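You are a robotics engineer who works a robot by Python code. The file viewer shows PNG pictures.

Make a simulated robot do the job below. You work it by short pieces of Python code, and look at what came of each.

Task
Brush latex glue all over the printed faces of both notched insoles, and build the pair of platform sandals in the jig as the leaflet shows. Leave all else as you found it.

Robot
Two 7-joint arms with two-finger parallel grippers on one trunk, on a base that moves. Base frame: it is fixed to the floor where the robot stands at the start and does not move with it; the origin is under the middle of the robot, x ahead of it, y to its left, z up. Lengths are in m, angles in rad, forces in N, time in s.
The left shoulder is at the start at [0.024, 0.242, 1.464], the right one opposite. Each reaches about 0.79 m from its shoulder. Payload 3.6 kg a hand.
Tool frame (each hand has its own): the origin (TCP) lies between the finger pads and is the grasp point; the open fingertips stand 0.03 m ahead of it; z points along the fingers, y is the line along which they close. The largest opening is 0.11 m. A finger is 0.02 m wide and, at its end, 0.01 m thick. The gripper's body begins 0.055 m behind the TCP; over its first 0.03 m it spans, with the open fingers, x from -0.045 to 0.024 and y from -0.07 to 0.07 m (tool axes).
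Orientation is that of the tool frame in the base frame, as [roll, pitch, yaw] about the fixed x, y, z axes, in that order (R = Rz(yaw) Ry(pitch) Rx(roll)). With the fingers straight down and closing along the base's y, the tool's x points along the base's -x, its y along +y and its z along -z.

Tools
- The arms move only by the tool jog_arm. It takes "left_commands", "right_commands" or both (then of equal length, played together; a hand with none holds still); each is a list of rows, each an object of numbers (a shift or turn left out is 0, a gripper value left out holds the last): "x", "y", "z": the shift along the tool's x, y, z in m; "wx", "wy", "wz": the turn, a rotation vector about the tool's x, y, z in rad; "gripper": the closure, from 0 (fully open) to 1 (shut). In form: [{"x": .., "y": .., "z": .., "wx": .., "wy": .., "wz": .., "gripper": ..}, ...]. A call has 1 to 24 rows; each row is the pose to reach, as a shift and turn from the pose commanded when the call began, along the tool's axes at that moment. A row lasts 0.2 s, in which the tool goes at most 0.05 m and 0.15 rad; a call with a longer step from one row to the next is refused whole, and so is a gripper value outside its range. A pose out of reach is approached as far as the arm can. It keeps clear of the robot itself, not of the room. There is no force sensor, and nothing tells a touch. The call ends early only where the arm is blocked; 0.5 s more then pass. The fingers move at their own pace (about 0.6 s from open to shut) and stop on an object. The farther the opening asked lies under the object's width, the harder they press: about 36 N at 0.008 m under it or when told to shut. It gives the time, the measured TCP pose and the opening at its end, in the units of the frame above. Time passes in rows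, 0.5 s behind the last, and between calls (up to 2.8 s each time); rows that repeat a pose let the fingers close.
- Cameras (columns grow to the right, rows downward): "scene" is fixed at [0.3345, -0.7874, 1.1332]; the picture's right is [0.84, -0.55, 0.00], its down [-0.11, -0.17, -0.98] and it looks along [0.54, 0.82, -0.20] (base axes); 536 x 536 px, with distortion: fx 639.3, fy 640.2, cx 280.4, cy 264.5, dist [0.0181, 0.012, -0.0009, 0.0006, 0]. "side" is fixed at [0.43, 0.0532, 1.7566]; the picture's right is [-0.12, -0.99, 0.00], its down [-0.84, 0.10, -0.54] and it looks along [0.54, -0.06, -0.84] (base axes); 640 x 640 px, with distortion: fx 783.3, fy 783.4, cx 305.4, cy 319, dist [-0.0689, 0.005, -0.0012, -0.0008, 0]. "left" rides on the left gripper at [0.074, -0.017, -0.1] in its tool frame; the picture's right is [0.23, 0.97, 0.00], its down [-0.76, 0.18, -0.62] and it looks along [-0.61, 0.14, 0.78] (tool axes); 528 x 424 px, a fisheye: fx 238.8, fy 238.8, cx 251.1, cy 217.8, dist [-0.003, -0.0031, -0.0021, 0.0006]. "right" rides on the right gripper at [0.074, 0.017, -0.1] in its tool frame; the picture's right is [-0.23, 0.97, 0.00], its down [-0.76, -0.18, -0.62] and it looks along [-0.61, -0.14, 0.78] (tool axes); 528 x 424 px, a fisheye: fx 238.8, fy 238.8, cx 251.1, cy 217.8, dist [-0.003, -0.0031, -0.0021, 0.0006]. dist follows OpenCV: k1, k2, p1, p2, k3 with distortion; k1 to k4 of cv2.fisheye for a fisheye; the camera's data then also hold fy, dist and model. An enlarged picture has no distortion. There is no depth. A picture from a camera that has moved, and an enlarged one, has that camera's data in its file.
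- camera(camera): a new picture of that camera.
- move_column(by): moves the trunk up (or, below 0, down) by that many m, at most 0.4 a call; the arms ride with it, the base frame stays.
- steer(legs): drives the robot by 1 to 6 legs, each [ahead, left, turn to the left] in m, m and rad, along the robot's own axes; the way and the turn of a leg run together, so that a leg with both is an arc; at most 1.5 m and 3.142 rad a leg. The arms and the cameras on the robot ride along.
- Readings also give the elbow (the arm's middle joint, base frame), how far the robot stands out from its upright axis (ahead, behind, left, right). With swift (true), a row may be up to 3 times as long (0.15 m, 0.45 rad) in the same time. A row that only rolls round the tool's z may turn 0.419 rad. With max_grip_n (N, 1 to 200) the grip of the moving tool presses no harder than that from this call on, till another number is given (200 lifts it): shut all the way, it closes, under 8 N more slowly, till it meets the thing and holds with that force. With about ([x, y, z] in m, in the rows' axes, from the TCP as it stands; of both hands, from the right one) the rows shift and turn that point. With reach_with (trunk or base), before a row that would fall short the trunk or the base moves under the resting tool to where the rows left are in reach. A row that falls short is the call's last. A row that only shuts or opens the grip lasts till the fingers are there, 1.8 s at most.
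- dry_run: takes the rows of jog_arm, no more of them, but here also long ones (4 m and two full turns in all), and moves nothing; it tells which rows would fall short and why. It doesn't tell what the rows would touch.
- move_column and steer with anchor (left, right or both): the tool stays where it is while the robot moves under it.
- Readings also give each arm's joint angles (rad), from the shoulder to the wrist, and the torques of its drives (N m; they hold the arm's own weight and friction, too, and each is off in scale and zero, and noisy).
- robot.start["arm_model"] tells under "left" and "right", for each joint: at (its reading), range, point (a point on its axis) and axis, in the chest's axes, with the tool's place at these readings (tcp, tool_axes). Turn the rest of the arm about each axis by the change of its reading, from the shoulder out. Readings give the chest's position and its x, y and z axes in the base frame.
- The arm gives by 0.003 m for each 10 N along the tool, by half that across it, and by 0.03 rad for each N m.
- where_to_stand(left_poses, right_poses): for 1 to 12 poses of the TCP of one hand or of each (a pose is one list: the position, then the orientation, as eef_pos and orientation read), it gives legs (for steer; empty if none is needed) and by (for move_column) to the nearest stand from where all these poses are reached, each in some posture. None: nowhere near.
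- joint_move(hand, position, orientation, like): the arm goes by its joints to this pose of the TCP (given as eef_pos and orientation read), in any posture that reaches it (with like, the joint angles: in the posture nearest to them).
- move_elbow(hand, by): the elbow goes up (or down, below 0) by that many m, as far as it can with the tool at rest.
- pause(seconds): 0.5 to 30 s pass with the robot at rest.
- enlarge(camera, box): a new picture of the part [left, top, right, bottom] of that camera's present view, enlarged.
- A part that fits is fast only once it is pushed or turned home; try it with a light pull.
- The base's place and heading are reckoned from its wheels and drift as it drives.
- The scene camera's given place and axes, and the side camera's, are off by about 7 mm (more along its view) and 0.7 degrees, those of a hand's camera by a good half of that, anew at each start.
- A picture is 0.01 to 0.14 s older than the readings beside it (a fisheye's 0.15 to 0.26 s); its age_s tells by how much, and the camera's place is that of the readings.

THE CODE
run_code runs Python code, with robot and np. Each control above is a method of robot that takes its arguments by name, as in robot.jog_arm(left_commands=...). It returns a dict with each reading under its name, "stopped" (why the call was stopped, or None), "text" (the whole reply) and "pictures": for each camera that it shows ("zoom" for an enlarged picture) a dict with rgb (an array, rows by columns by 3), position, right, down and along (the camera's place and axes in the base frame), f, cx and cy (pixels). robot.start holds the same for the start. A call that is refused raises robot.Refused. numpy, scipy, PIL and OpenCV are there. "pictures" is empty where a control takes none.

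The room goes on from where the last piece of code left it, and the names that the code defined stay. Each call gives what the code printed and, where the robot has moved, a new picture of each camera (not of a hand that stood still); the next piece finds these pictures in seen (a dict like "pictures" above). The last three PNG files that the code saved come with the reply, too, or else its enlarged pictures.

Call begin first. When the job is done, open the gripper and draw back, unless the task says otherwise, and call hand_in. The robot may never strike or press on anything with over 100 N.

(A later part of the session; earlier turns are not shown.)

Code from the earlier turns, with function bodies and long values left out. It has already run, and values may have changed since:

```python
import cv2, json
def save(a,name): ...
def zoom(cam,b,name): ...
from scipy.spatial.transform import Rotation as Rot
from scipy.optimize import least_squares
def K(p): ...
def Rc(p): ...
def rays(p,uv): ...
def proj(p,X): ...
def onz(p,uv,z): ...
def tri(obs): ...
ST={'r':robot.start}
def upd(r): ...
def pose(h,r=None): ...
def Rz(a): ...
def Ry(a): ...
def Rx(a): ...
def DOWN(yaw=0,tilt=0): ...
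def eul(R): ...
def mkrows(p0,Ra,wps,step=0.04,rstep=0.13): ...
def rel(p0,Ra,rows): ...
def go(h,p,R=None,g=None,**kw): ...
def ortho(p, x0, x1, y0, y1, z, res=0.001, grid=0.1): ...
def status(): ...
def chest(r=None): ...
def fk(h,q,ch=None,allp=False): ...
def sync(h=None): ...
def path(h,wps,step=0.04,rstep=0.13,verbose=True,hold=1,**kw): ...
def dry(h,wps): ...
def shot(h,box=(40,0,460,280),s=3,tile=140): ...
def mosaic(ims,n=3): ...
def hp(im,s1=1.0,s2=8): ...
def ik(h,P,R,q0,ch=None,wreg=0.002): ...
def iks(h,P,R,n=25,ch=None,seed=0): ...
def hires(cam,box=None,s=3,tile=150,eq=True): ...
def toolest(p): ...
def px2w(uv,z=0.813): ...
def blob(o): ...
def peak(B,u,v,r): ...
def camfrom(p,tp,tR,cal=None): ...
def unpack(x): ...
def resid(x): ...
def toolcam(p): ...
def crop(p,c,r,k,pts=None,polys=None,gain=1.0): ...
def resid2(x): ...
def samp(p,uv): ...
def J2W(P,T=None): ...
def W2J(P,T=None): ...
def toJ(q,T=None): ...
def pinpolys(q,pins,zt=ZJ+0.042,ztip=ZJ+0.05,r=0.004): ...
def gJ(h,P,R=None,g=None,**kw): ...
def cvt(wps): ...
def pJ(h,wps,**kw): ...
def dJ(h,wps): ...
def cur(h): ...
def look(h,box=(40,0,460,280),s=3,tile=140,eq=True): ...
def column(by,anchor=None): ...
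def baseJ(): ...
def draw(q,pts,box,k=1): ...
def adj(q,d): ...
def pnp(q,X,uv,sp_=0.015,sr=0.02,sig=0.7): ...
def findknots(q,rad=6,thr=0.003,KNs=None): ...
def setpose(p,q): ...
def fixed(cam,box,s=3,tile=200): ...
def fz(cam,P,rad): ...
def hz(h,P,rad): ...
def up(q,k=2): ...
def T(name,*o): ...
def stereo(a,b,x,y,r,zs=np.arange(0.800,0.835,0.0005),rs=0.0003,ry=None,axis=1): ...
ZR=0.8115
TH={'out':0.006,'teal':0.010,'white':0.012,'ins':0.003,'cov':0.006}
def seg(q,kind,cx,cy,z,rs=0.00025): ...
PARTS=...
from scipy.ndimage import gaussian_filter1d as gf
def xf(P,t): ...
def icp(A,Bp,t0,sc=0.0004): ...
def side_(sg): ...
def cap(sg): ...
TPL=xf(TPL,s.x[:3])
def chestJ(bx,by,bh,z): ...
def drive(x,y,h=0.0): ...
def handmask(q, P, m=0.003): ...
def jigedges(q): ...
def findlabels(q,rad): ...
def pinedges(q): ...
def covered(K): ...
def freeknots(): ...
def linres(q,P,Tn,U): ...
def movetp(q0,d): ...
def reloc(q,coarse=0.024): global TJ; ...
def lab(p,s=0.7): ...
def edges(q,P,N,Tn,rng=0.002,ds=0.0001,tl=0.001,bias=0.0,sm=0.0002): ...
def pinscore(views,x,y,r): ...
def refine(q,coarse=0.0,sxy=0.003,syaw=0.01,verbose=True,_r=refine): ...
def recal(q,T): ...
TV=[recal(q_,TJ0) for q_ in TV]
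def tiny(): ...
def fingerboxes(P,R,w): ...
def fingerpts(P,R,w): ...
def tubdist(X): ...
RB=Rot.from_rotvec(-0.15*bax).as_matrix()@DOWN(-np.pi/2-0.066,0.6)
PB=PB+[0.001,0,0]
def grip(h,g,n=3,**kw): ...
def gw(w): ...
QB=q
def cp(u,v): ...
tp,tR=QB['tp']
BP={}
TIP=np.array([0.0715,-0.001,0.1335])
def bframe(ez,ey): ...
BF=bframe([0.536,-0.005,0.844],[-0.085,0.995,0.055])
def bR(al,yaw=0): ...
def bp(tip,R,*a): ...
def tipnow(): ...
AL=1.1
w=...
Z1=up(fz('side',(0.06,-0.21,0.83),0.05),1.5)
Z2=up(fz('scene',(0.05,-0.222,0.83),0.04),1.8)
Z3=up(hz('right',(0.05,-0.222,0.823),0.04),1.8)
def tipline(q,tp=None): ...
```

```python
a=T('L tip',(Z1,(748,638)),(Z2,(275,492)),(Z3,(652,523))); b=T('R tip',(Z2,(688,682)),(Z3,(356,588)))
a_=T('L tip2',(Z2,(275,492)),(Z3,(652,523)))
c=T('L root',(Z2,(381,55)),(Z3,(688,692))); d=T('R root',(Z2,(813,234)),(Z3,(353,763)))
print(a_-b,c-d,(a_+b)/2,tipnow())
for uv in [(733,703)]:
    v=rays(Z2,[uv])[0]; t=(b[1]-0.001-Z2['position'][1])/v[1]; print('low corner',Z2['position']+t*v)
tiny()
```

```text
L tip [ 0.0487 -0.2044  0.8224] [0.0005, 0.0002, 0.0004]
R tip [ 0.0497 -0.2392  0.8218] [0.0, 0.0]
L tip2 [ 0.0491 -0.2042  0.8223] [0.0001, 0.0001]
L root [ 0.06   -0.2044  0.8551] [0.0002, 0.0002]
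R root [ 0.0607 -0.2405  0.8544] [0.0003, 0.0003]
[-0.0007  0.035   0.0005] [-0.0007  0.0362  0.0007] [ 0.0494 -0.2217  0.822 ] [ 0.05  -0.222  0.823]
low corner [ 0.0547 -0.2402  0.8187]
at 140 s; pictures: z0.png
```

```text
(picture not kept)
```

```python
p_,R_=cur('right')
TIP=(np.array([0.0543,-0.2217,0.8191])-p_)@R_
BF=bframe(BF[:,2],R_.T@np.array([-0.02,1,0.017])); print(TIP,BF)
ZI=0.8145
ims=[]
for dz in (0.001,-0.0005,-0.002):
    pJ('right',[bp((0.05,-0.222,ZI+dz),bR(AL))],step=0.002,hold=2)
    z=fz('scene',(0.05,-0.222,0.825),0.035); ims.append(z['rgb']); print(ST['r']['right_joint torques'])
save(np.hstack(ims),'z0.png')
```

```text
[ 0.0676 -0.0013  0.1378] [[ 0.8419 -0.0613  0.5361]
 [ 0.0758  0.9971 -0.005 ]
 [-0.5342  0.0448  0.8441]]
right J [ 0.1049 -0.2238  0.9585] err mm [ 0.7 -1.1 -0.6] rot [ 0.003  0.005 -0.001] w 0.0198 elb z 1.1316 t 141.1
[17.31, 1.4, 7.34, 0.91, 0.03, 0.02, 0.11]
right J [ 0.1044 -0.2225  0.9561] err mm [ 0.2  0.3 -1.5] rot [ 0.003  0.005 -0.001] w 0.0198 elb z 1.1316 t 141.8
[17.62, 1.1, 7.37, 0.82, 0.09, 0.02, 0.09]
right J [ 0.1049 -0.2223  0.9556] err mm [ 0.7  0.4 -0.5] rot [ 0.001  0.005 -0.002] w 0.0198 elb z 1.1309 t 142.5
[15.92, 1.56, 6.58, 1.01, 0.1, 0.05, 0.13]
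at 143 s; pictures: scene, right, side, z0.png
```

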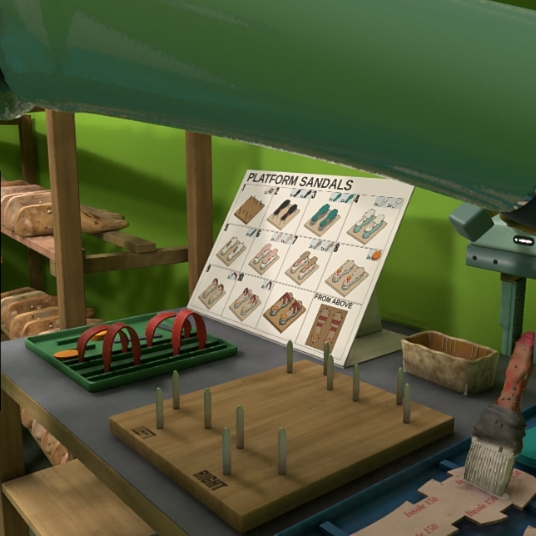

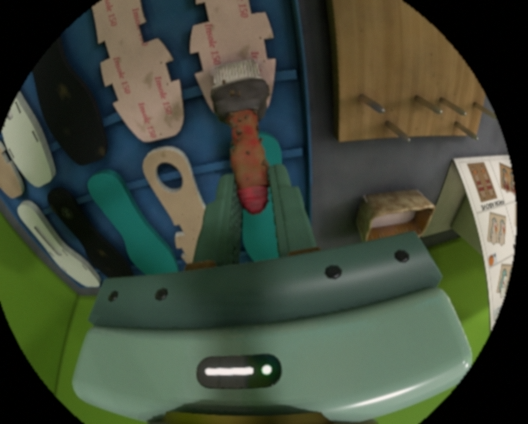

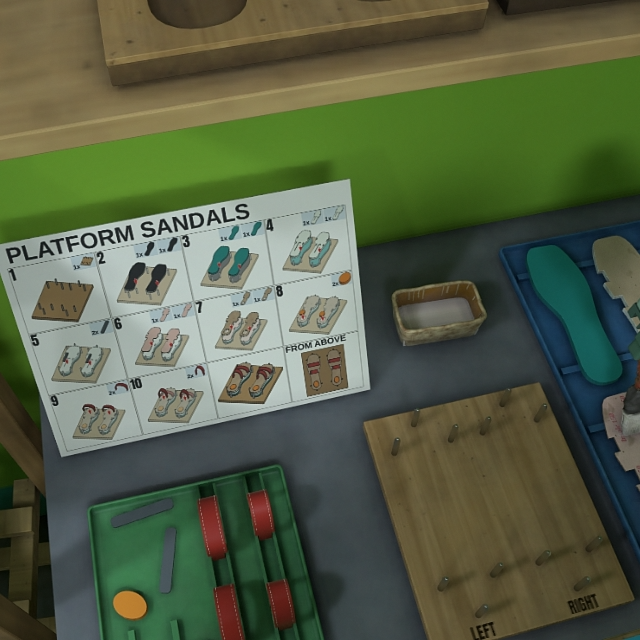

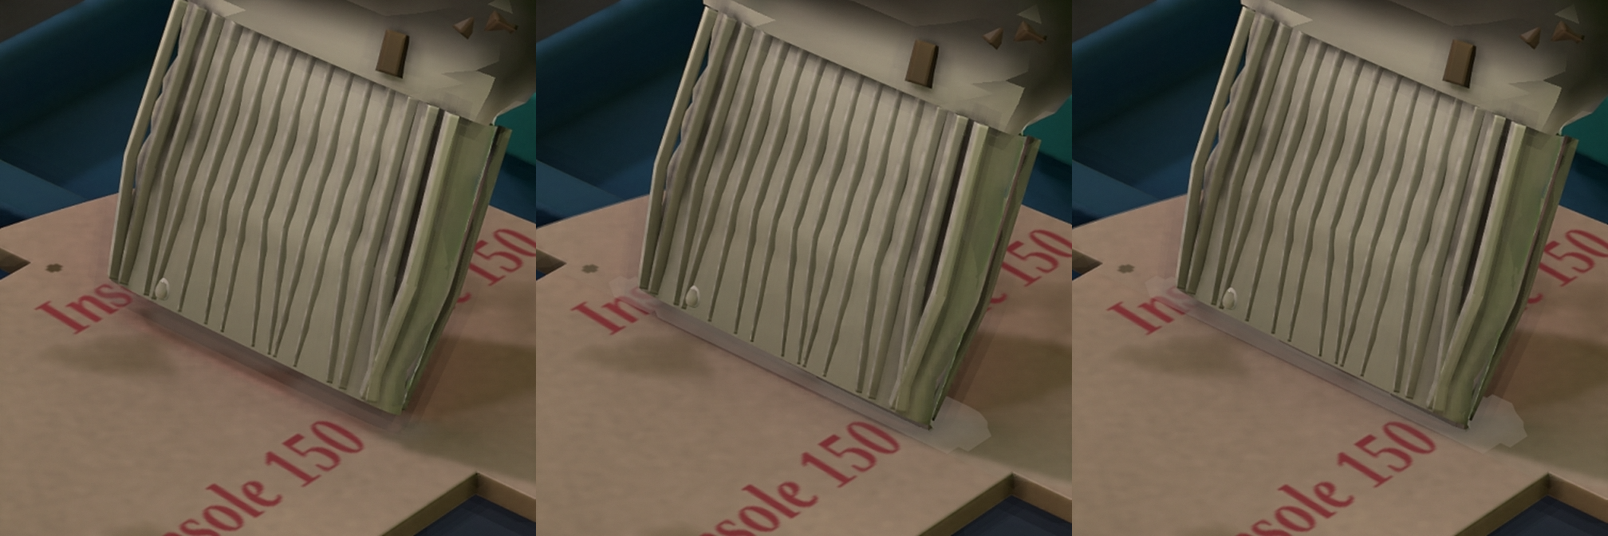

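```python
ims=[]
pJ('right',[bp((0.05,-0.222,ZI-0.0007),bR(AL))],hold=1)
pJ('right',[bp((0.062,-0.222,ZI-0.0007),bR(AL))],step=0.003,hold=1)
z=fz('scene',(0.05,-0.222,0.825),0.035); ims.append(z['rgb']); print(ST['r']['right_joint torques'])
pJ('right',[bp((0.03,-0.222,ZI-0.0007),bR(AL))],step=0.004,hold=1)
z=fz('scene',(0.05,-0.222,0.825),0.035); ims.append(z['rgb']); print(ST['r']['right_joint torques'])
z=fz('side',(0.05,-0.2,0.815),0.05); ims.append(cv2.resize(z['rgb'],(536,536)))
save(np.hstack(ims),'z0.png')
```

```text
right J [ 0.1051 -0.2225  0.9562] err mm [ 0.9  0.3 -1.2] rot [ 0.001  0.007 -0.002] w 0.0198 elb z 1.1309 t 143.0
right J [ 0.1171 -0.2228  0.9565] err mm [ 0.8  0.  -0.9] rot [-0.001 -0.    -0.003] w 0.0198 elb z 1.1323 t 144.3
[18.0, 1.69, 6.89, 0.87, 0.0, 0.11, 0.11]
right J [ 0.084  -0.2239  0.9566] err mm [-0.2 -1.1 -0.8] rot [-0.003 -0.001 -0.002] w 0.0198 elb z 1.1322 t 146.2
[15.06, 1.83, 6.74, 0.91, 0.23, 0.0, 0.13]
at 146 s; pictures: scene, right, side, z0.png
```

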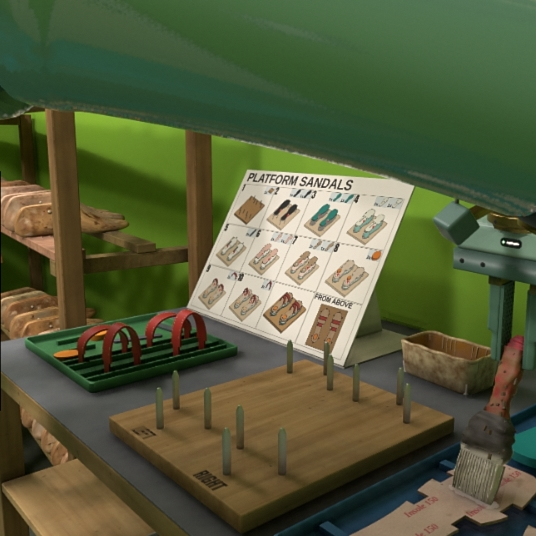

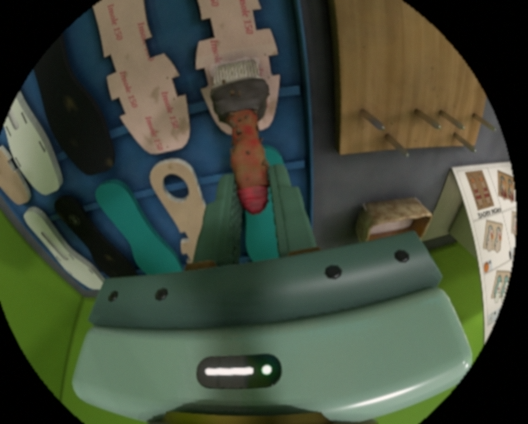

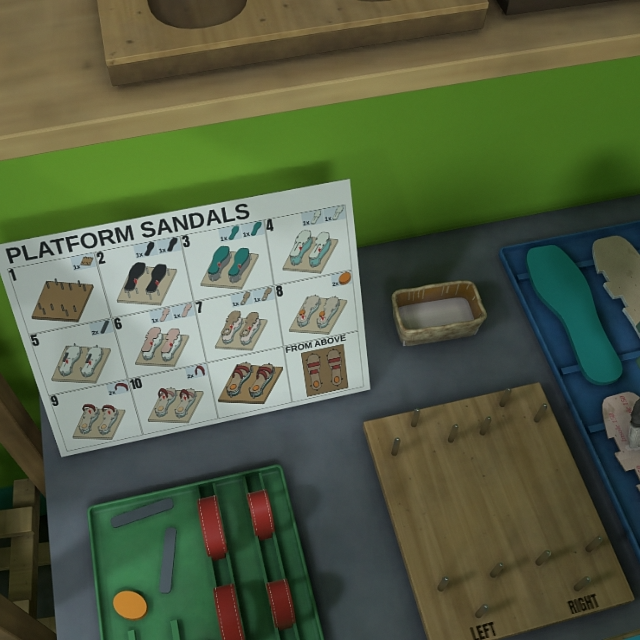

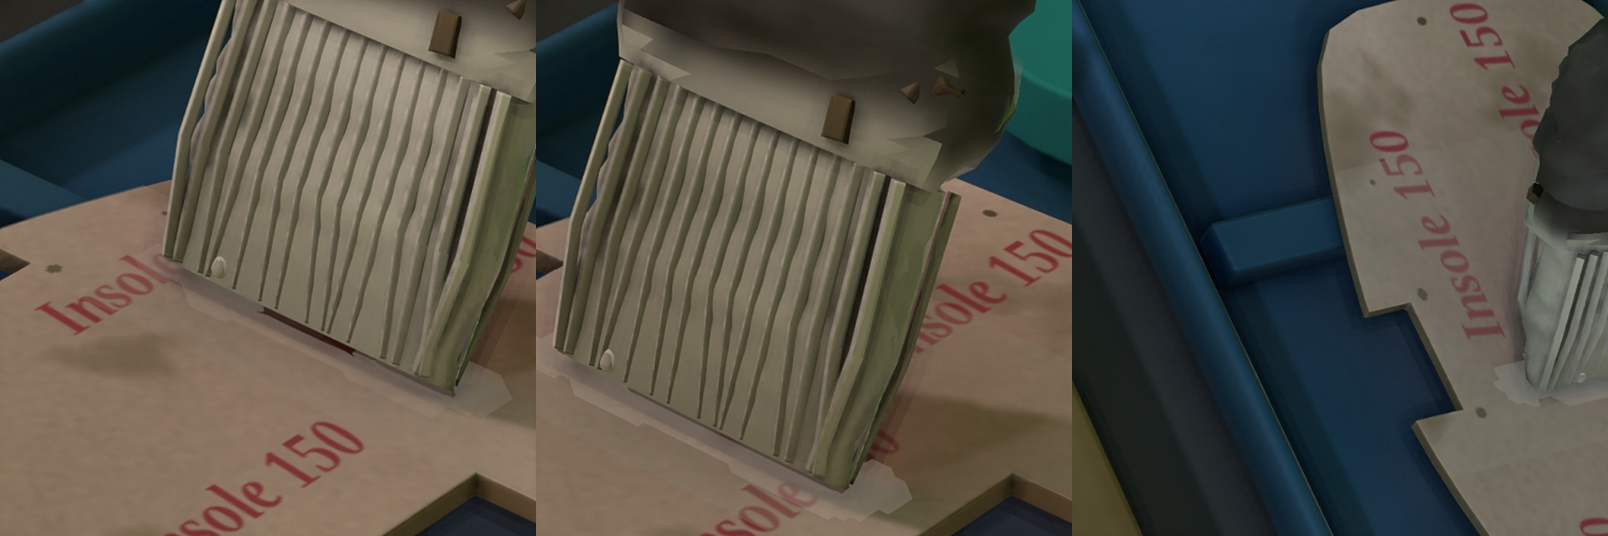

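```python
pJ('right',[bp((0.03,-0.222,ZI+0.01),bR(AL)),bp((0.10,-0.222,ZI+0.035),bR(AL))],step=0.02,hold=2)
q=look('right',(120,0,360,140),s=4,tile=120)
def insview(q,y=-0.222,x0=-0.14,x1=0.11,g=1.4,rs=0.00025): return np.clip(ortho(q,x0,x1,y-0.045,y+0.045,ZI,rs,0)*g,0,255).astype(np.uint8)
z=fz('scene',(0.04,-0.222,0.815),0.075); z2=fz('side',(0.05,-0.2,0.815),0.06)
save(np.hstack([insview(TV[0]),insview(q),insview(z),insview(z2)]),'z0.png')
save(up(z,1.8)['rgb'],'z1.png')
```

```text
right J [ 0.1535 -0.2223  0.9919] err mm [-0.8  0.4 -1.2] rot [-0.001 -0.001 -0.002] w 0.0198 elb z 1.1527 t 147.8
at 148 s; pictures: scene, right, side, z0.png, z1.png
```

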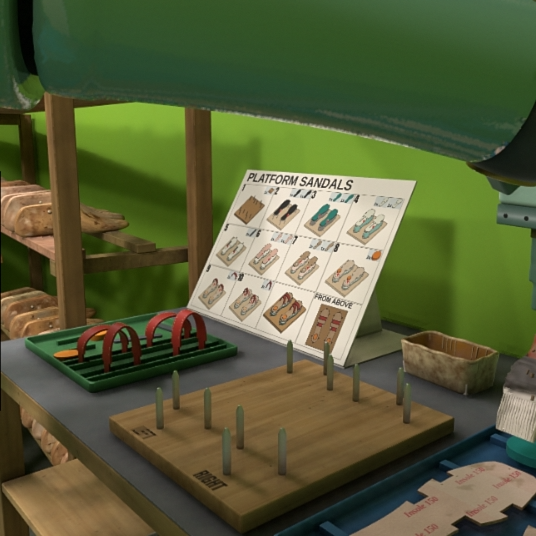

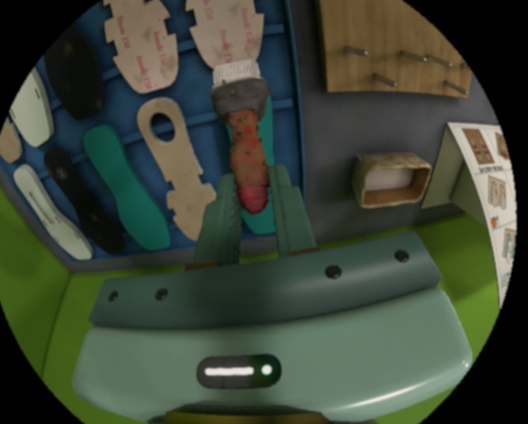

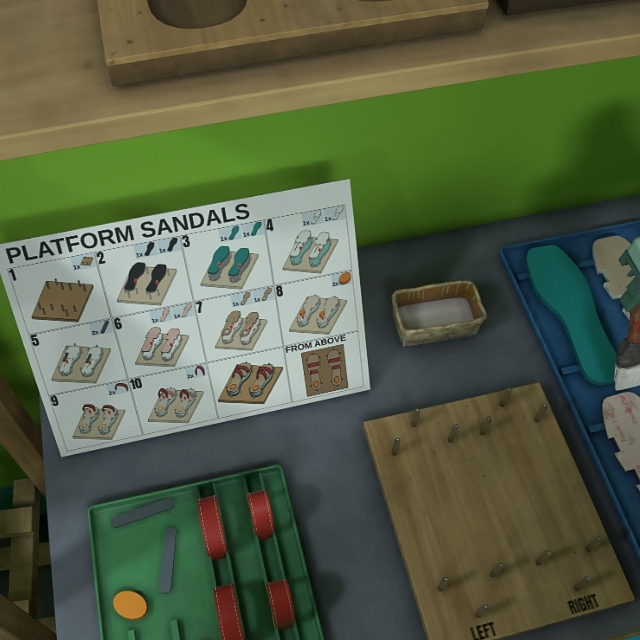

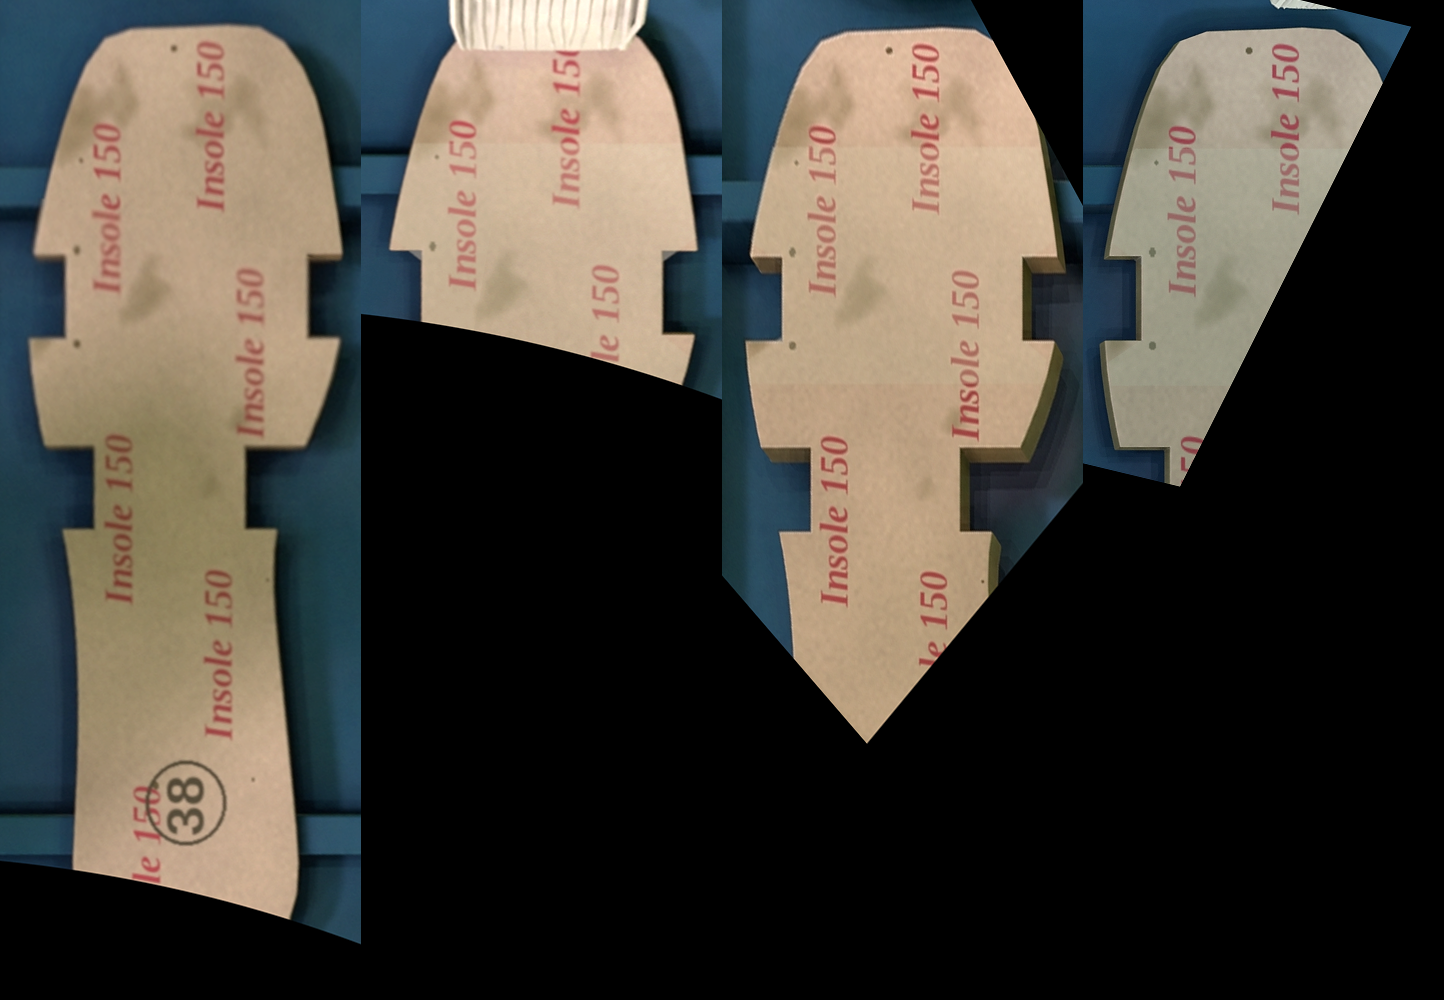

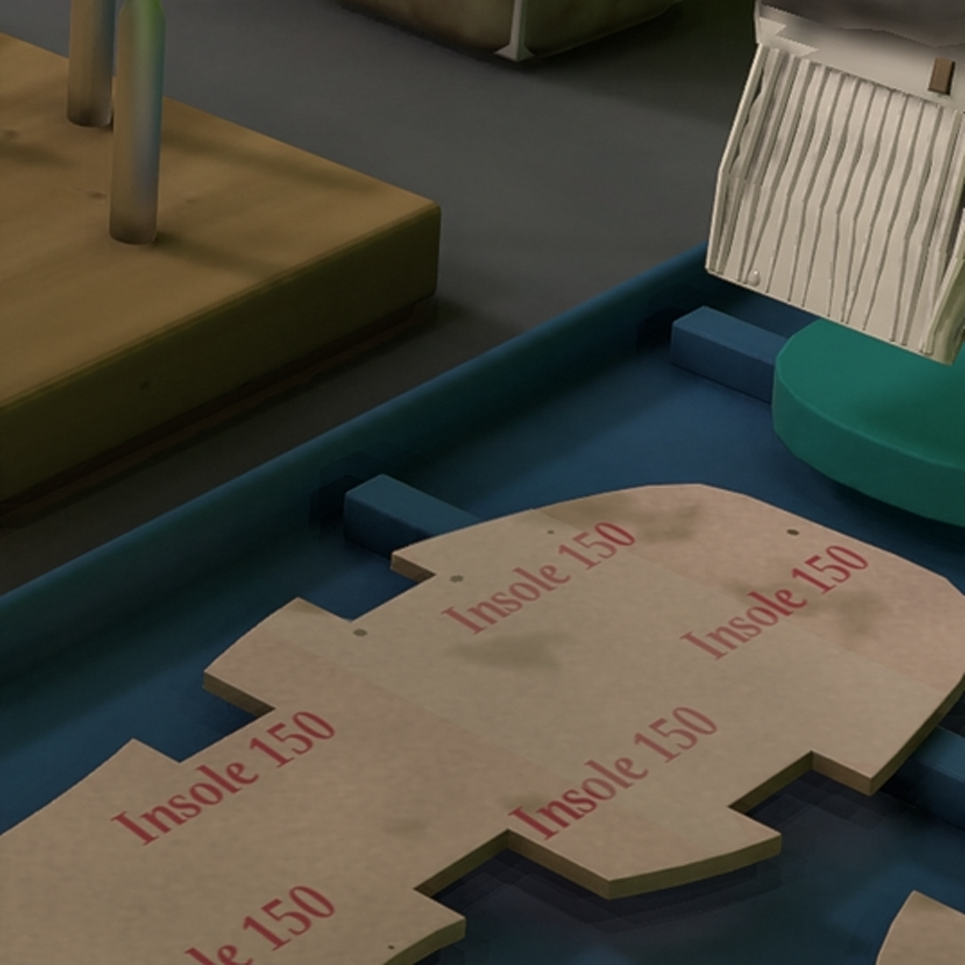

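```python
def resamp(C,ds=0.002):
    C=np.vstack([C,C[:1]]); L=np.r_[0,np.cumsum(np.linalg.norm(np.diff(C,axis=0),axis=1))]; s=np.arange(0,L[-1],0.0005)
    D=np.c_[gf(np.interp(s,L,C[:,0]),1.5,mode='wrap'),gf(np.interp(s,L,C[:,1]),1.5,mode='wrap')]
    t=gf(D,4,axis=0,order=1,mode='wrap'); t/=np.linalg.norm(t,axis=1)[:,None]; k=int(ds/0.0005)
    return D[::k],np.c_[t[:,1],-t[:,0]][::k],t[::k]
def tpl(kind,side):
    P,N,Tn=resamp(TPL)
    if kind in('ins','cov'):
        m=~(((P[:,0]>0.037)&(P[:,0]<0.065))|((P[:,0]>-0.010)&(P[:,0]<0.018))); P,N,Tn=P[m],N[m],Tn[m]
    f=np.array([1,1 if side=='L' else -1]); z=np.zeros((len(P),1))
    return np.hstack([P*f,z]),np.hstack([N*f,z]),np.hstack([Tn*f,z])
def pR(v): return np.array(v[:3]),Rot.from_rotvec([v[3],v[4],0]).as_matrix()@Rz(v[5])
def fitpart(qs,kind,side,v0,sig=(.01,.01,.0007,.002,.002,.05),rngs=(0.005,0.0025,0.0012),model=None,verbose=True,gmin=0.12):
    # v = x,y,z of the top face's centre, roll, pitch, yaw. Edges turned to the camera are matched at the foot of the side wall.
    qs=qs if isinstance(qs,list) else [qs]; P0,N0,T0=model or tpl(kind,side); v0=np.array(v0,float); v=np.r_[v0,0]; sig=np.r_[sig,0.0003]; th=TH[kind]
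    for rng in rngs:
        obs=[]
        for q in qs:
            c,R=pR(v); Pw=c+P0@R.T; N=N0@R.T; facing=((q['position']-Pw)*N).sum(1)>0
            Pl=P0+np.outer(facing,[0,0,-th]); Pw=c+(Pl+N0*v[6])@R.T
            s_,g=edges(q,Pw,N,T0@R.T,rng,bias=0.3); m=g>gmin
            obs.append((q,Pl[m],N0[m],T0[m],proj(q,Pw+N*s_[:,None])[m],np.where(facing[m],1.6,1.0)*q['f']/716*0.8))
        def f(v):
            c,R=pR(v); return np.concatenate([linres(q,c+(Pl+N*v[6])@R.T,Tn@R.T,U)/w for q,Pl,N,Tn,U,w in obs])
        so=least_squares(lambda v:np.r_[(lambda r:np.sign(r)*np.sqrt(np.log1p(r*r)))(f(v)),(v-np.r_[v0,0])/sig],v,x_scale=0.001); v=so.x
    r=f(v)
    if verbose: print('fit',kind,side,'mm',np.round(v[:3]*1000,1),'mrad',np.round(v[3:6]*1000,1),'grow',round(v[6]*1000,2),'n',len(r),'inl',round(float(np.mean(abs(r)<1.2)),2))
    return v[:6]
SIDE=dict(ins1='L',ins2='R',outN='R',whiteN='L',covN='R',teal1='R',covF='L',teal3='L',outF='L',whiteF='R')
VW=dict(ins1=[0,1],ins2=[0,1],outN=[0,1],whiteN=[0,1],covN=[1],teal1=[2,3,4],covF=[2,3],teal3=[2,3],outF=[2,3],whiteF=[2])
PP={}
for n,(k,x,y,_) in PARTS.items():
    for sd_ in 'LR':
        print(n,end=' '); v=fitpart([TV[i] for i in VW[n]],k,sd_,[x,y,ZR+TH[k],0,0,0],sig=(.01,.01,.001,.002,.002,.05))
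        if sd_==SIDE[n]: PP[n]=v
tiny()
```

```text
ins1 fit ins L mm [ -16.1 -223.6  814.9] mrad [-1.7 -5.  -4.2] grow -1.02 n 366 inl 0.8
ins1 fit ins R mm [ -15.4 -224.4  815.5] mrad [ -2.9   2.1 -24.4] grow -1.24 n 294 inl 0.49
ins2 fit ins L mm [ -14.5 -316.9  814.1] mrad [ 1.7 -3.4 18.2] grow -0.81 n 276 inl 0.48
ins2 fit ins R mm [ -14.7 -317.6  815.6] mrad [-2.4 -3.5  3.1] grow -1.21 n 377 inl 0.74
outN fit out L mm [ -14.1 -417.3  817.4] mrad [  1.5   2.1 -11.6] grow -0.64 n 313 inl 0.53
outN fit out R mm [ -14.1 -415.7  817.4] mrad [-0.7 -5.9  9. ] grow -0.29 n 495 inl 0.73
whiteN fit white L mm [ -14.5 -513.7  823.5] mrad [ 2.3 -2.5 -1.4] grow -0.49 n 554 inl 0.88
whiteN fit white R mm [ -14.7 -513.9  824. ] mrad [ -0.4  -1.9 -12.6] grow -0.88 n 407 inl 0.7
covN fit cov L mm [ -14.5 -610.4  817.5] mrad [ 0.6 -0.9 13.9] grow -0.24 n 153 inl 0.77
covN fit cov R mm [ -14.5 -610.2  818.7] mrad [-0.7 -3.1  4.1] grow -0.39 n 200 inl 0.95
teal1 fit teal L mm [ 242.9 -217.5  820.8] mrad [ 1.7 -3.4 17.6] grow -1.27 n 482 inl 0.42
teal1 fit teal R mm [ 241.5 -218.   820.4] mrad [ -6.3 -11.2   5.7] grow -0.73 n 748 inl 0.61
covF fit cov L mm [ 237.2 -323.3  817.4] mrad [ -2.  -12.2  -0.6] grow -0.58 n 388 inl 0.75
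covF fit cov R mm [ 237.1 -324.   818.8] mrad [ -0.6  -2.6 -19.7] grow -0.49 n 299 inl 0.47
teal3 fit teal L mm [ 242.6 -416.1  819.7] mrad [  3.8 -10.   -2. ] grow -0.85 n 504 inl 0.68
teal3 fit teal R mm [ 242.9 -416.3  819.3] mrad [ 0.9 -5.1 -6.5] grow -0.76 n 345 inl 0.47
outF fit out L mm [ 243.5 -515.2  815.7] mrad [  2.3 -12.6   5.7] grow 0.14 n 533 inl 0.84
outF fit out R mm [ 243.3 -515.5  816. ] mrad [ 0.8 -9.8 -5.2] grow -0.03 n 372 inl 0.76
whiteF fit white L mm [ 242.  -612.9  821.7] mrad [ 1.4 -0.3  2.8] grow -0.56 n 199 inl 0.82
whiteF fit white R mm [ 241.5 -609.6  824.1] mrad [-1.1 -5.5 12.2] grow -0.82 n 256 inl 1.0
at 148 s; pictures: z0.png
```

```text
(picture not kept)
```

```python
def halfw(x,sg,side):
    P=TPL*[1,1 if side=='L' else -1]; m=(abs(P[:,0]-x)<0.003)&(sg*P[:,1]>0); return (sg*P[m,1]).max()-0.001
def lanept(n,x,sg,dz,inset=0.0165):
    v=PP[n]; off=0 if sg==0 else sg*max(0.004,halfw(x,sg,SIDE[n])-inset)
    p=xf([[x,off]],[v[0],v[1],v[5]])[0]; R=Rx(0.008*sg)@bR(AL)
    return bp((p[0],p[1],ZI+dz),R)
def lane(n,sg,xs,dz=-0.0009,step=0.008,**kw):
    w=[]
    for a,b in zip(xs[:-1],xs[1:]):
        k=max(1,int(np.ceil(abs(b-a)/step)))
        w+=[lanept(n,a+(b-a)*i/k,sg,dz,**kw) for i in range(1,k+1)]
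    return pJ('right',w,hold=1)
def touch(n,sg,x,dz=-0.0009,**kw): return pJ('right',[lanept(n,x,sg,0.008,**kw),(*lanept(n,x,sg,0.002,**kw),None,0.003),(*lanept(n,x,sg,dz,**kw),None,0.0015)],hold=1)
def liftb(h=0.008): p,R=cur('right'); return gJ('right',p+[0,0,h],R,step=0.008,hold=0)
def tipview(r=0.04): 
    z=hz('right',tipnow(),r); return cv2.resize(np.clip(z['rgb']*1.2,0,255).astype(np.uint8),(480,480))
ims=[]
touch('ins1',0,0.07); lane('ins1',0,[0.07,0.114],step=0.005); ims.append(tipview())
lane('ins1',0,[0.114,0.07],step=0.005); lane('ins1',0,[0.07,-0.01]); ims.append(tipview())
lane('ins1',0,[-0.01,-0.08]); ims.append(tipview())
save(np.hstack(ims),'z0.png')
```

```text
right J [ 0.1088 -0.2261  0.9571] err mm [ 0.7 -1.5 -0.1] rot [-0.001 -0.    -0.002] w 0.0198 elb z 1.1347 t 149.2
right J [ 0.1523 -0.2238  0.9566] err mm [ 0.1  1.  -0.6] rot [-0.005  0.001 -0.002] w 0.0198 elb z 1.1348 t 151.4
right J [ 0.1091 -0.2244  0.9557] err mm [ 1.   0.2 -1.5] rot [-0.003 -0.002 -0.001] w 0.0198 elb z 1.1294 t 153.5
right J [ 0.0291 -0.2256  0.9572] err mm [ 1.  -1.3  0. ] rot [ 0.001  0.007 -0.001] w 0.0198 elb z 1.1341 t 156.1
right J [-0.0418 -0.2252  0.9571] err mm [ 0.  -1.2 -0.1] rot [ 0.001  0.005 -0.003] w 0.0198 elb z 1.1412 t 158.3
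at 158 s; pictures: scene, right, side, z0.png
```

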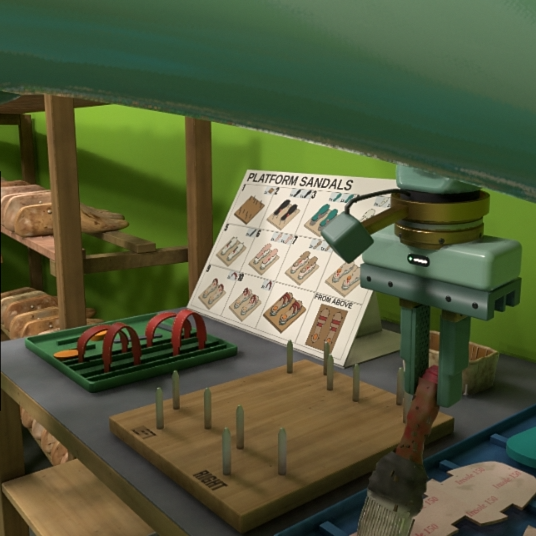

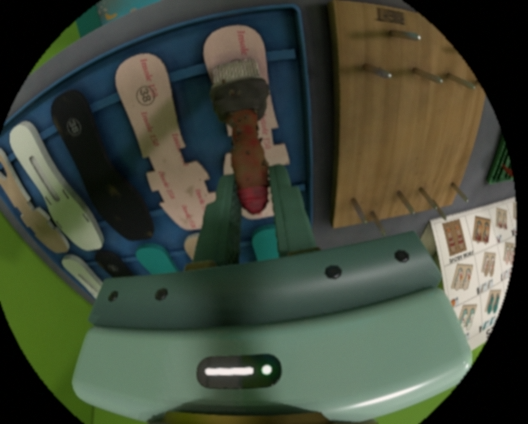

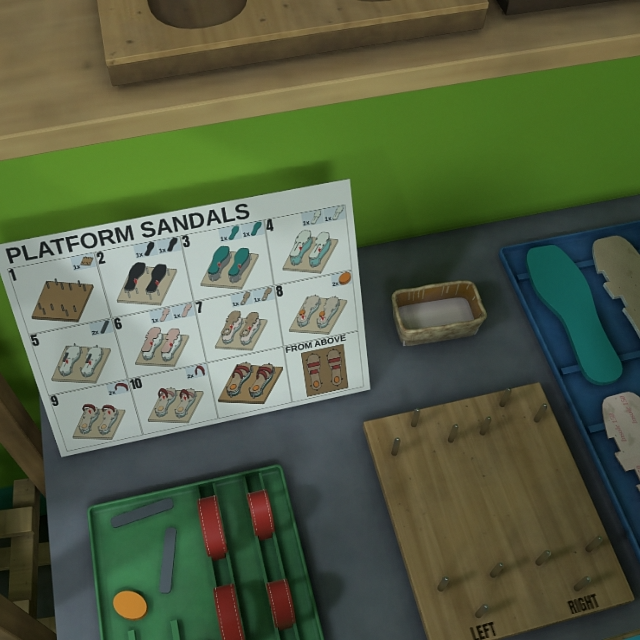

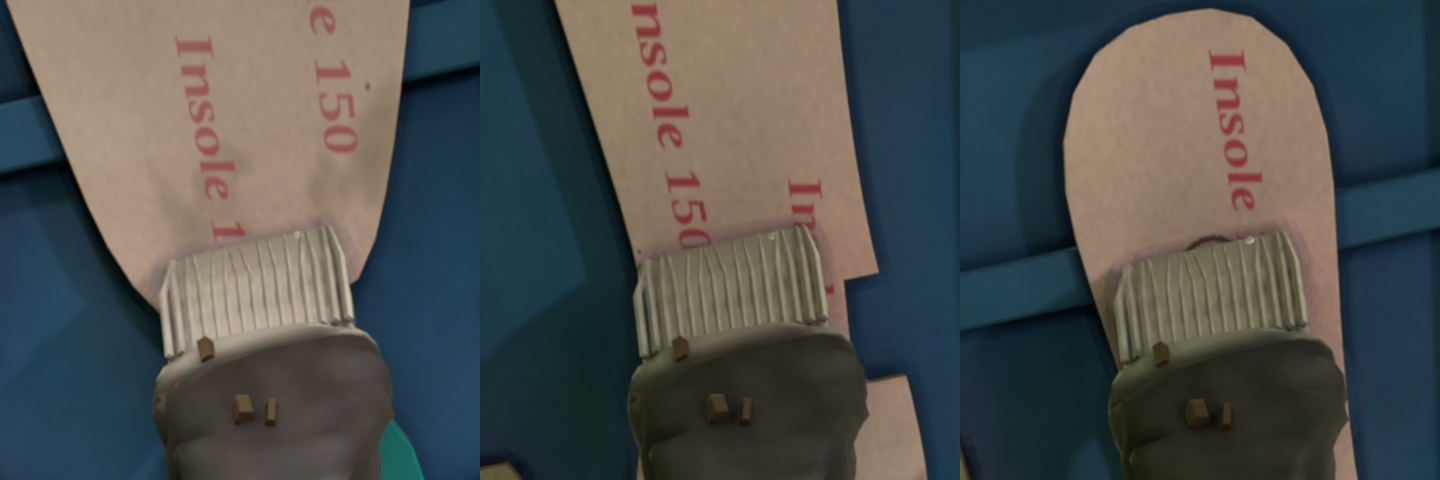

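```python
ims=[tipview(0.03)]; print(ST['r']['right_joint torques'])
z=fz('scene',(0.02,-0.222,0.815),0.09); z2=fz('side',(0.05,-0.2,0.815),0.06)
for dz in(-0.0017,-0.0025):
    pJ('right',[lanept('ins1',-0.08,0,dz)],hold=2); ims.append(tipview(0.03)); print(ST['r']['right_joint torques'])
save(np.hstack(ims),'z0.png')
save(np.hstack([insview(z),insview(z2)]),'z1.png')
```

```text
[11.52, 2.64, 7.3, 0.2, 0.06, 0.03, 0.07]
right J [-0.041  -0.2247  0.9569] err mm [ 0.9 -0.7  0.5] rot [ 0.001  0.005 -0.001] w 0.0198 elb z 1.1412 t 158.9
[11.52, 2.29, 7.34, 0.26, -0.09, 0.11, 0.11]
right J [-0.0418 -0.2245  0.9559] err mm [ 0.1 -0.5  0.3] rot [-0.001  0.007 -0.001] w 0.0198 elb z 1.1406 t 159.6
[10.92, 2.27, 6.33, 0.49, 0.13, 0.09, 0.21]
at 160 s; pictures: scene, side, z0.png, z1.png
```

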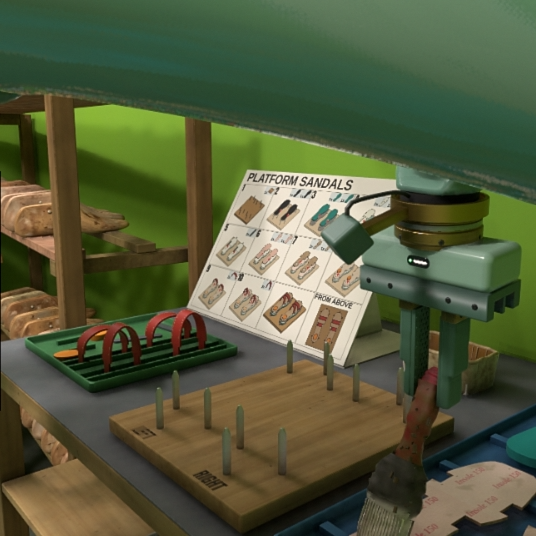

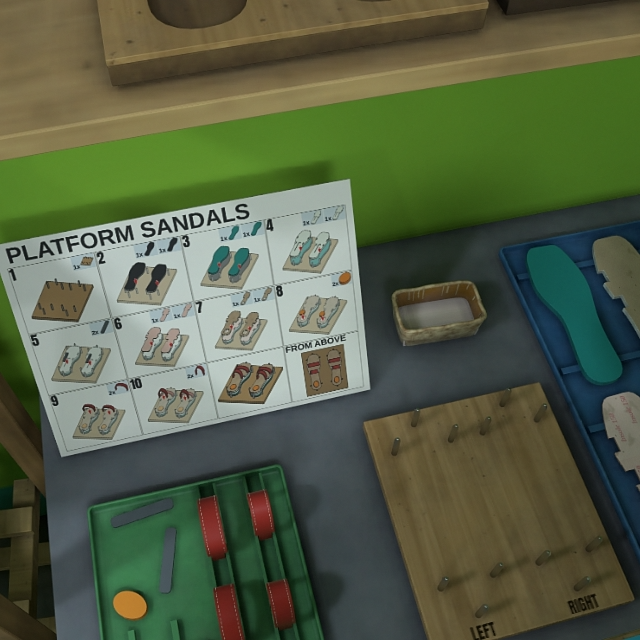

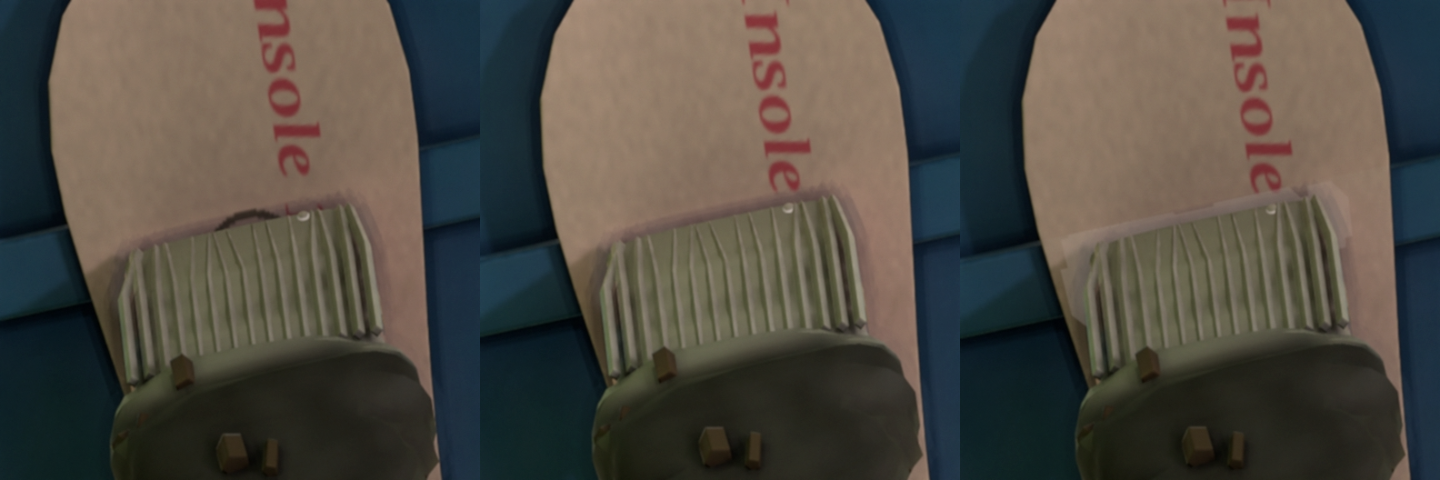

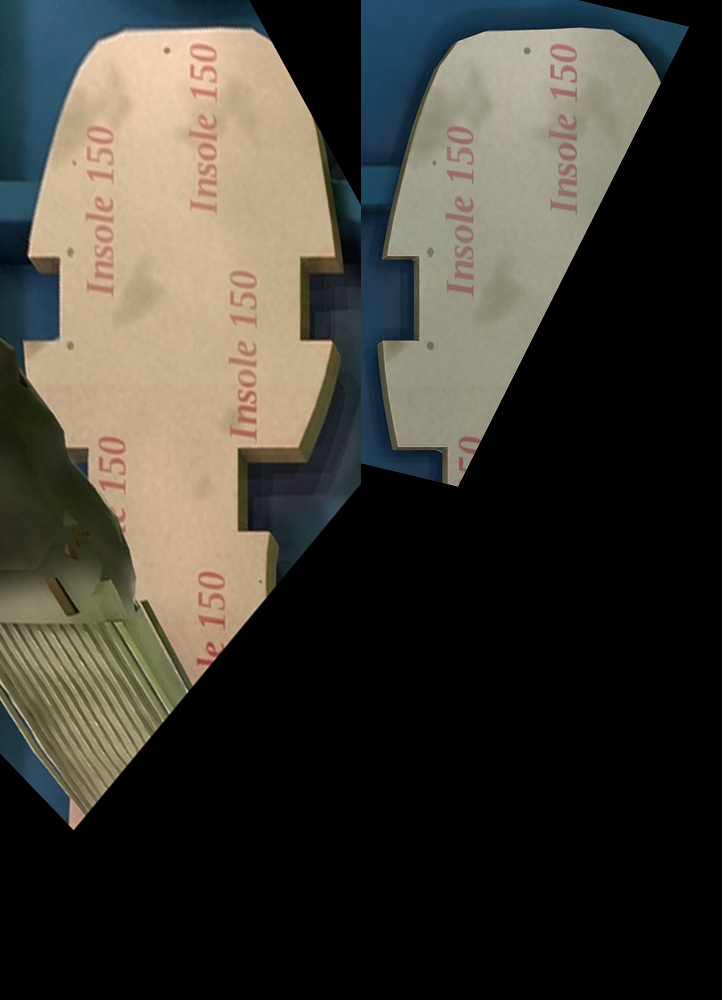

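```python
def brushslip():
    q=look('right',(190,40,290,140),s=4,tile=120)
    a=cv2.cvtColor(QB['rgb'],cv2.COLOR_RGB2GRAY).astype(np.float32); b=cv2.cvtColor(q['rgb'],cv2.COLOR_RGB2GRAY).astype(np.float32)
    f=lambda g:cv2.GaussianBlur(g,(0,0),1)-cv2.GaussianBlur(g,(0,0),5)
    t=f(a)[355:395,910:980]; m=cv2.matchTemplate(f(b)[325:425,880:1010],t,cv2.TM_CCOEFF_NORMED); pk=peak(m,30,30,29)
    print('brush shift px',None if pk is None else np.round([pk[0]-30,pk[1]-30,pk[2]],2)); return q
brushslip()
ims=[]
lane('ins1',0,[-0.08,-0.114],dz=-0.0025,step=0.005); ims.append(tipview(0.035))
lane('ins1',0,[-0.114,-0.08],dz=-0.0025,step=0.005); lane('ins1',0,[-0.08,-0.01],dz=-0.0028); ims.append(tipview(0.035))
lane('ins1',0,[-0.01,0.07],dz=-0.0025); ims.append(tipview(0.035))
brushslip()
z=fz('scene',(0.02,-0.222,0.815),0.09)
save(np.hstack(ims),'z0.png')
save(np.hstack([insview(z),insview(look('right',(120,0,360,140),s=4,tile=120))]),'z1.png')
```

```text
brush shift px [ 1.78 -0.3   0.56]
right J [-0.0762 -0.2242  0.9546] err mm [-0.3 -0.3 -1. ] rot [ 0.001  0.005 -0.003] w 0.0198 elb z 1.1475 t 161.3
right J [-0.0422 -0.2252  0.9554] err mm [-0.4 -1.2 -0.2] rot [-0.004  0.004 -0.004] w 0.0198 elb z 1.1421 t 163.5
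right J [ 0.0278 -0.225   0.9539] err mm [-0.4 -0.7 -1.4] rot [-0.005  0.003 -0.003] w 0.0198 elb z 1.135 t 165.7
right J [ 0.1078 -0.2251  0.9533] err mm [-0.3 -0.5 -2.3] rot [-0.006  0.002 -0.003] w 0.0198 elb z 1.1332 t 168.1
brush shift px [-1.68 -9.8   0.65]
at 168 s; pictures: scene, right, side, z0.png, z1.png
```

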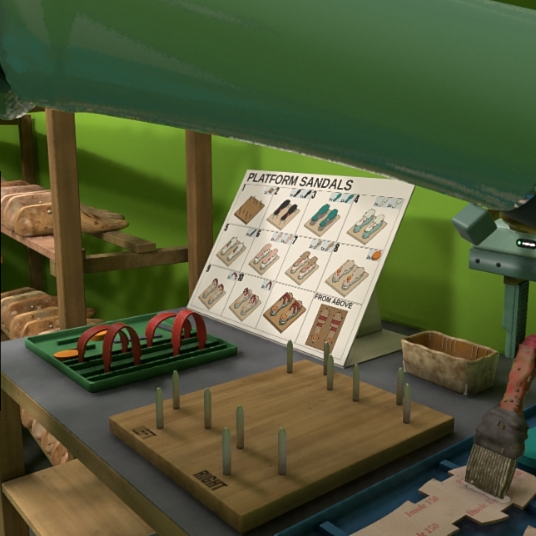

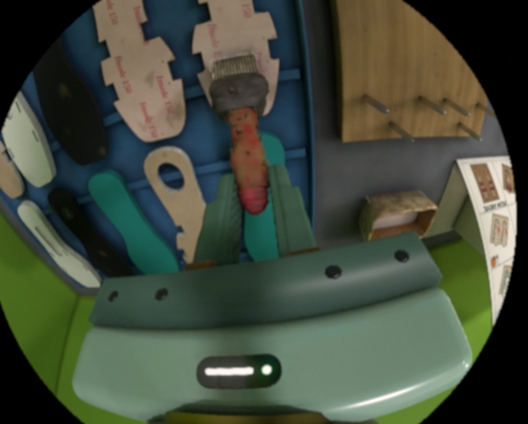

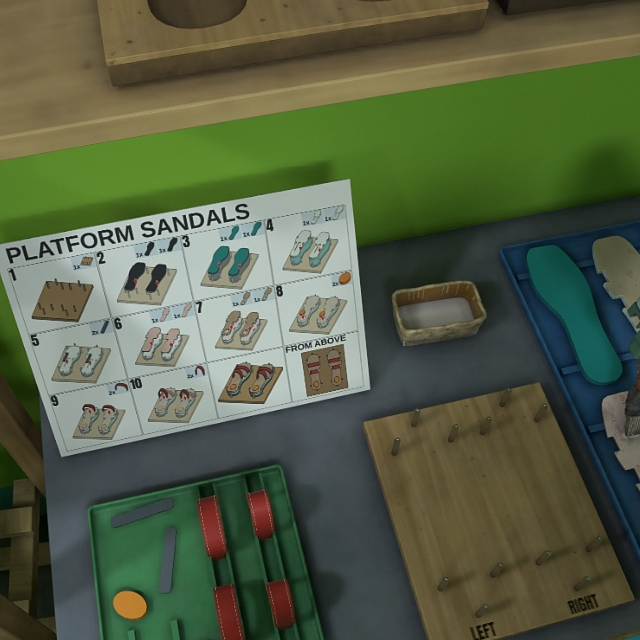

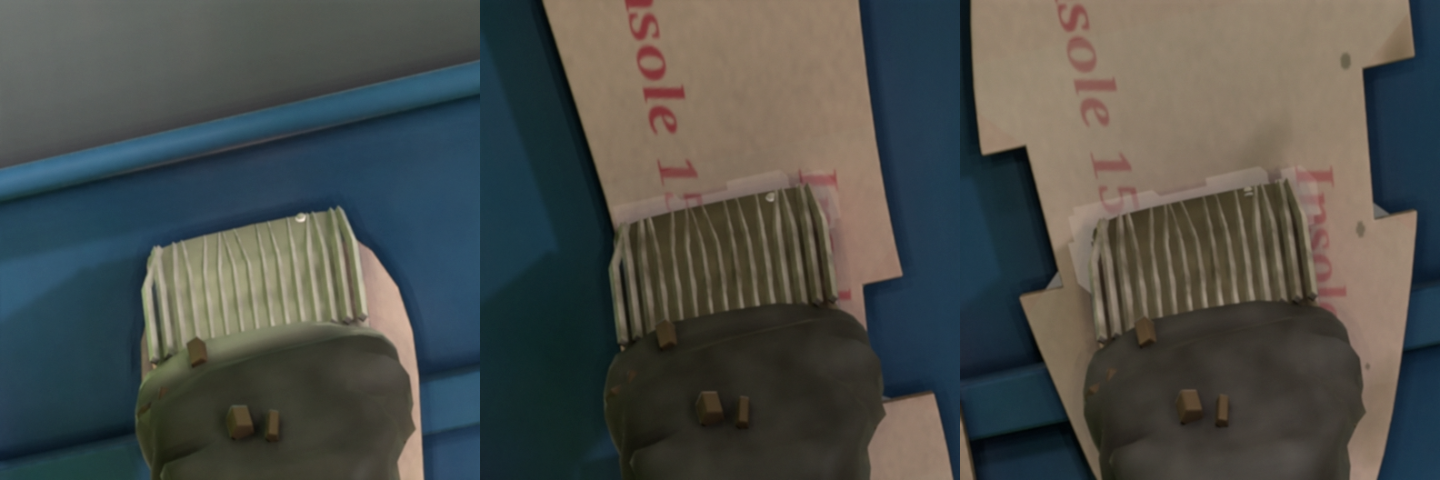

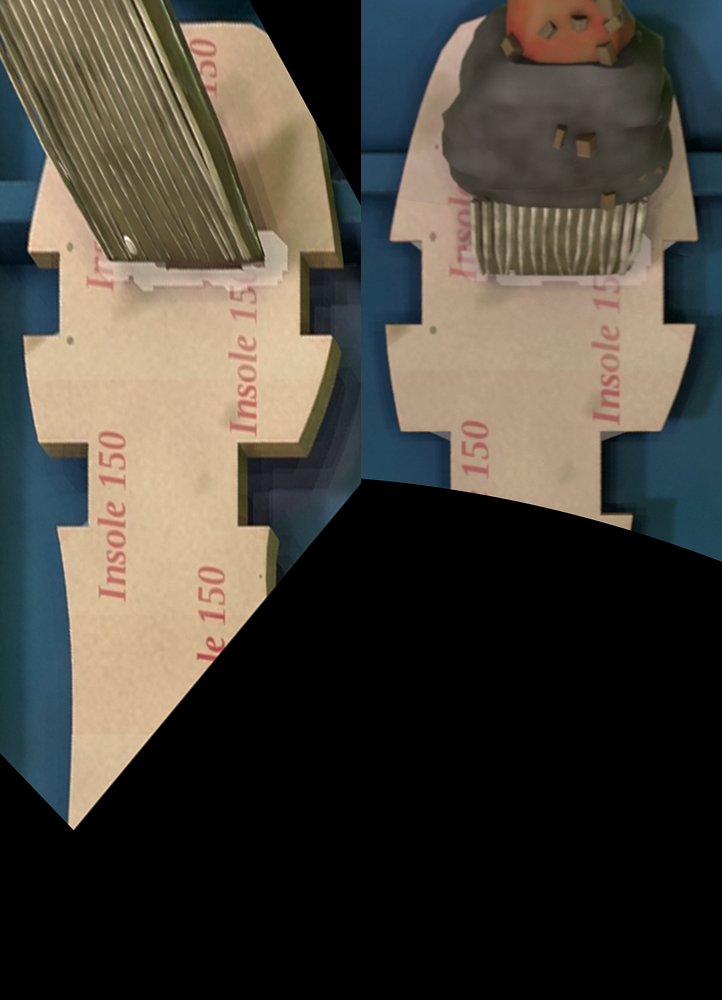

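```python
liftb(0.012); pJ('right',[bp((0.09,-0.21,0.87),bR(1.2))],hold=1)
TIP0,BF0=TIP.copy(),BF.copy(); PIV=np.array([0,0,0.021])
def rednorm(im):
    im=im.astype(np.float32)+5; g=np.log(im[...,0]/im[...,2]); return cv2.GaussianBlur(g,(0,0),1.2)
def brushpose():
    global TIP,BF
    q=look('right',(190,40,290,140),s=4,tile=120)
    t=rednorm(QB['rgb'])[355:395,910:980]; m=cv2.matchTemplate(rednorm(q['rgb'])[295:455,870:1020],t,cv2.TM_CCOEFF_NORMED)
    j,i=np.unravel_index(m.argmax(),m.shape); pk=peak(m,i,j,2); sh=np.array([pk[0]-40,pk[1]-60])
    tc=toolcam(QB); u0=proj(tc,[BP['head']])[0]
    def rot(v): return Rot.from_rotvec(BF0[:,0]*v[0]+np.array([0,1,0])*v[1]).as_matrix()
    v=least_squares(lambda v:proj(tc,[PIV+rot(v)@(BP['head']-PIV)])[0]-u0-sh,[0,0]).x
    TIP=PIV+rot(v)@(TIP0-PIV); BF=rot(v)@BF0
    print('brush shift',sh.round(1),'score',round(float(pk[2]),2),'pivot',v.round(3),'TIP',TIP); return q
q=brushpose()
tc=toolcam(q)
save(crop(q,(950,330),150,3,pts=proj(tc,[TIP+BF[:,1]*s+BF[:,0]*0.0055 for s in(-.0175,.0175)])),'z0.png')
RD=bR(np.pi/2+0.28,-0.04); DP=np.array([0.280,-0.022,0.807])
print(dJ('right',[bp((0.15,-0.14,0.885),bR(1.5)),bp((0.22,-0.05,0.885),RD),bp(DP+[-0.012,0,0.065],RD),bp(DP,RD)]))
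z=up(fz('side',(0.28,-0.03,0.84),0.09),1.5); save(ortho(z,0.22,0.35,-0.12,0.06,0.849,0.0002,0.02),'z1.png')
```

```text
right J [ 0.108  -0.2255  0.966 ] err mm [-0.2 -0.9 -1.6] rot [-0.005 -0.    -0.003] w 0.0198 elb z 1.1372 t 168.8
right J [ 0.1288 -0.2112  1.0162] err mm [-0.8 -0.4 -2.1] rot [-0.002  0.003 -0.002] w 0.0198 elb z 1.1585 t 169.7
brush shift [ -3.2 -10.3] score 0.96 pivot [-0.002  0.041] TIP [ 0.0723 -0.001   0.1349]
every row is in reach
at 170 s; pictures: scene, right, side, z0.png, z1.png
```

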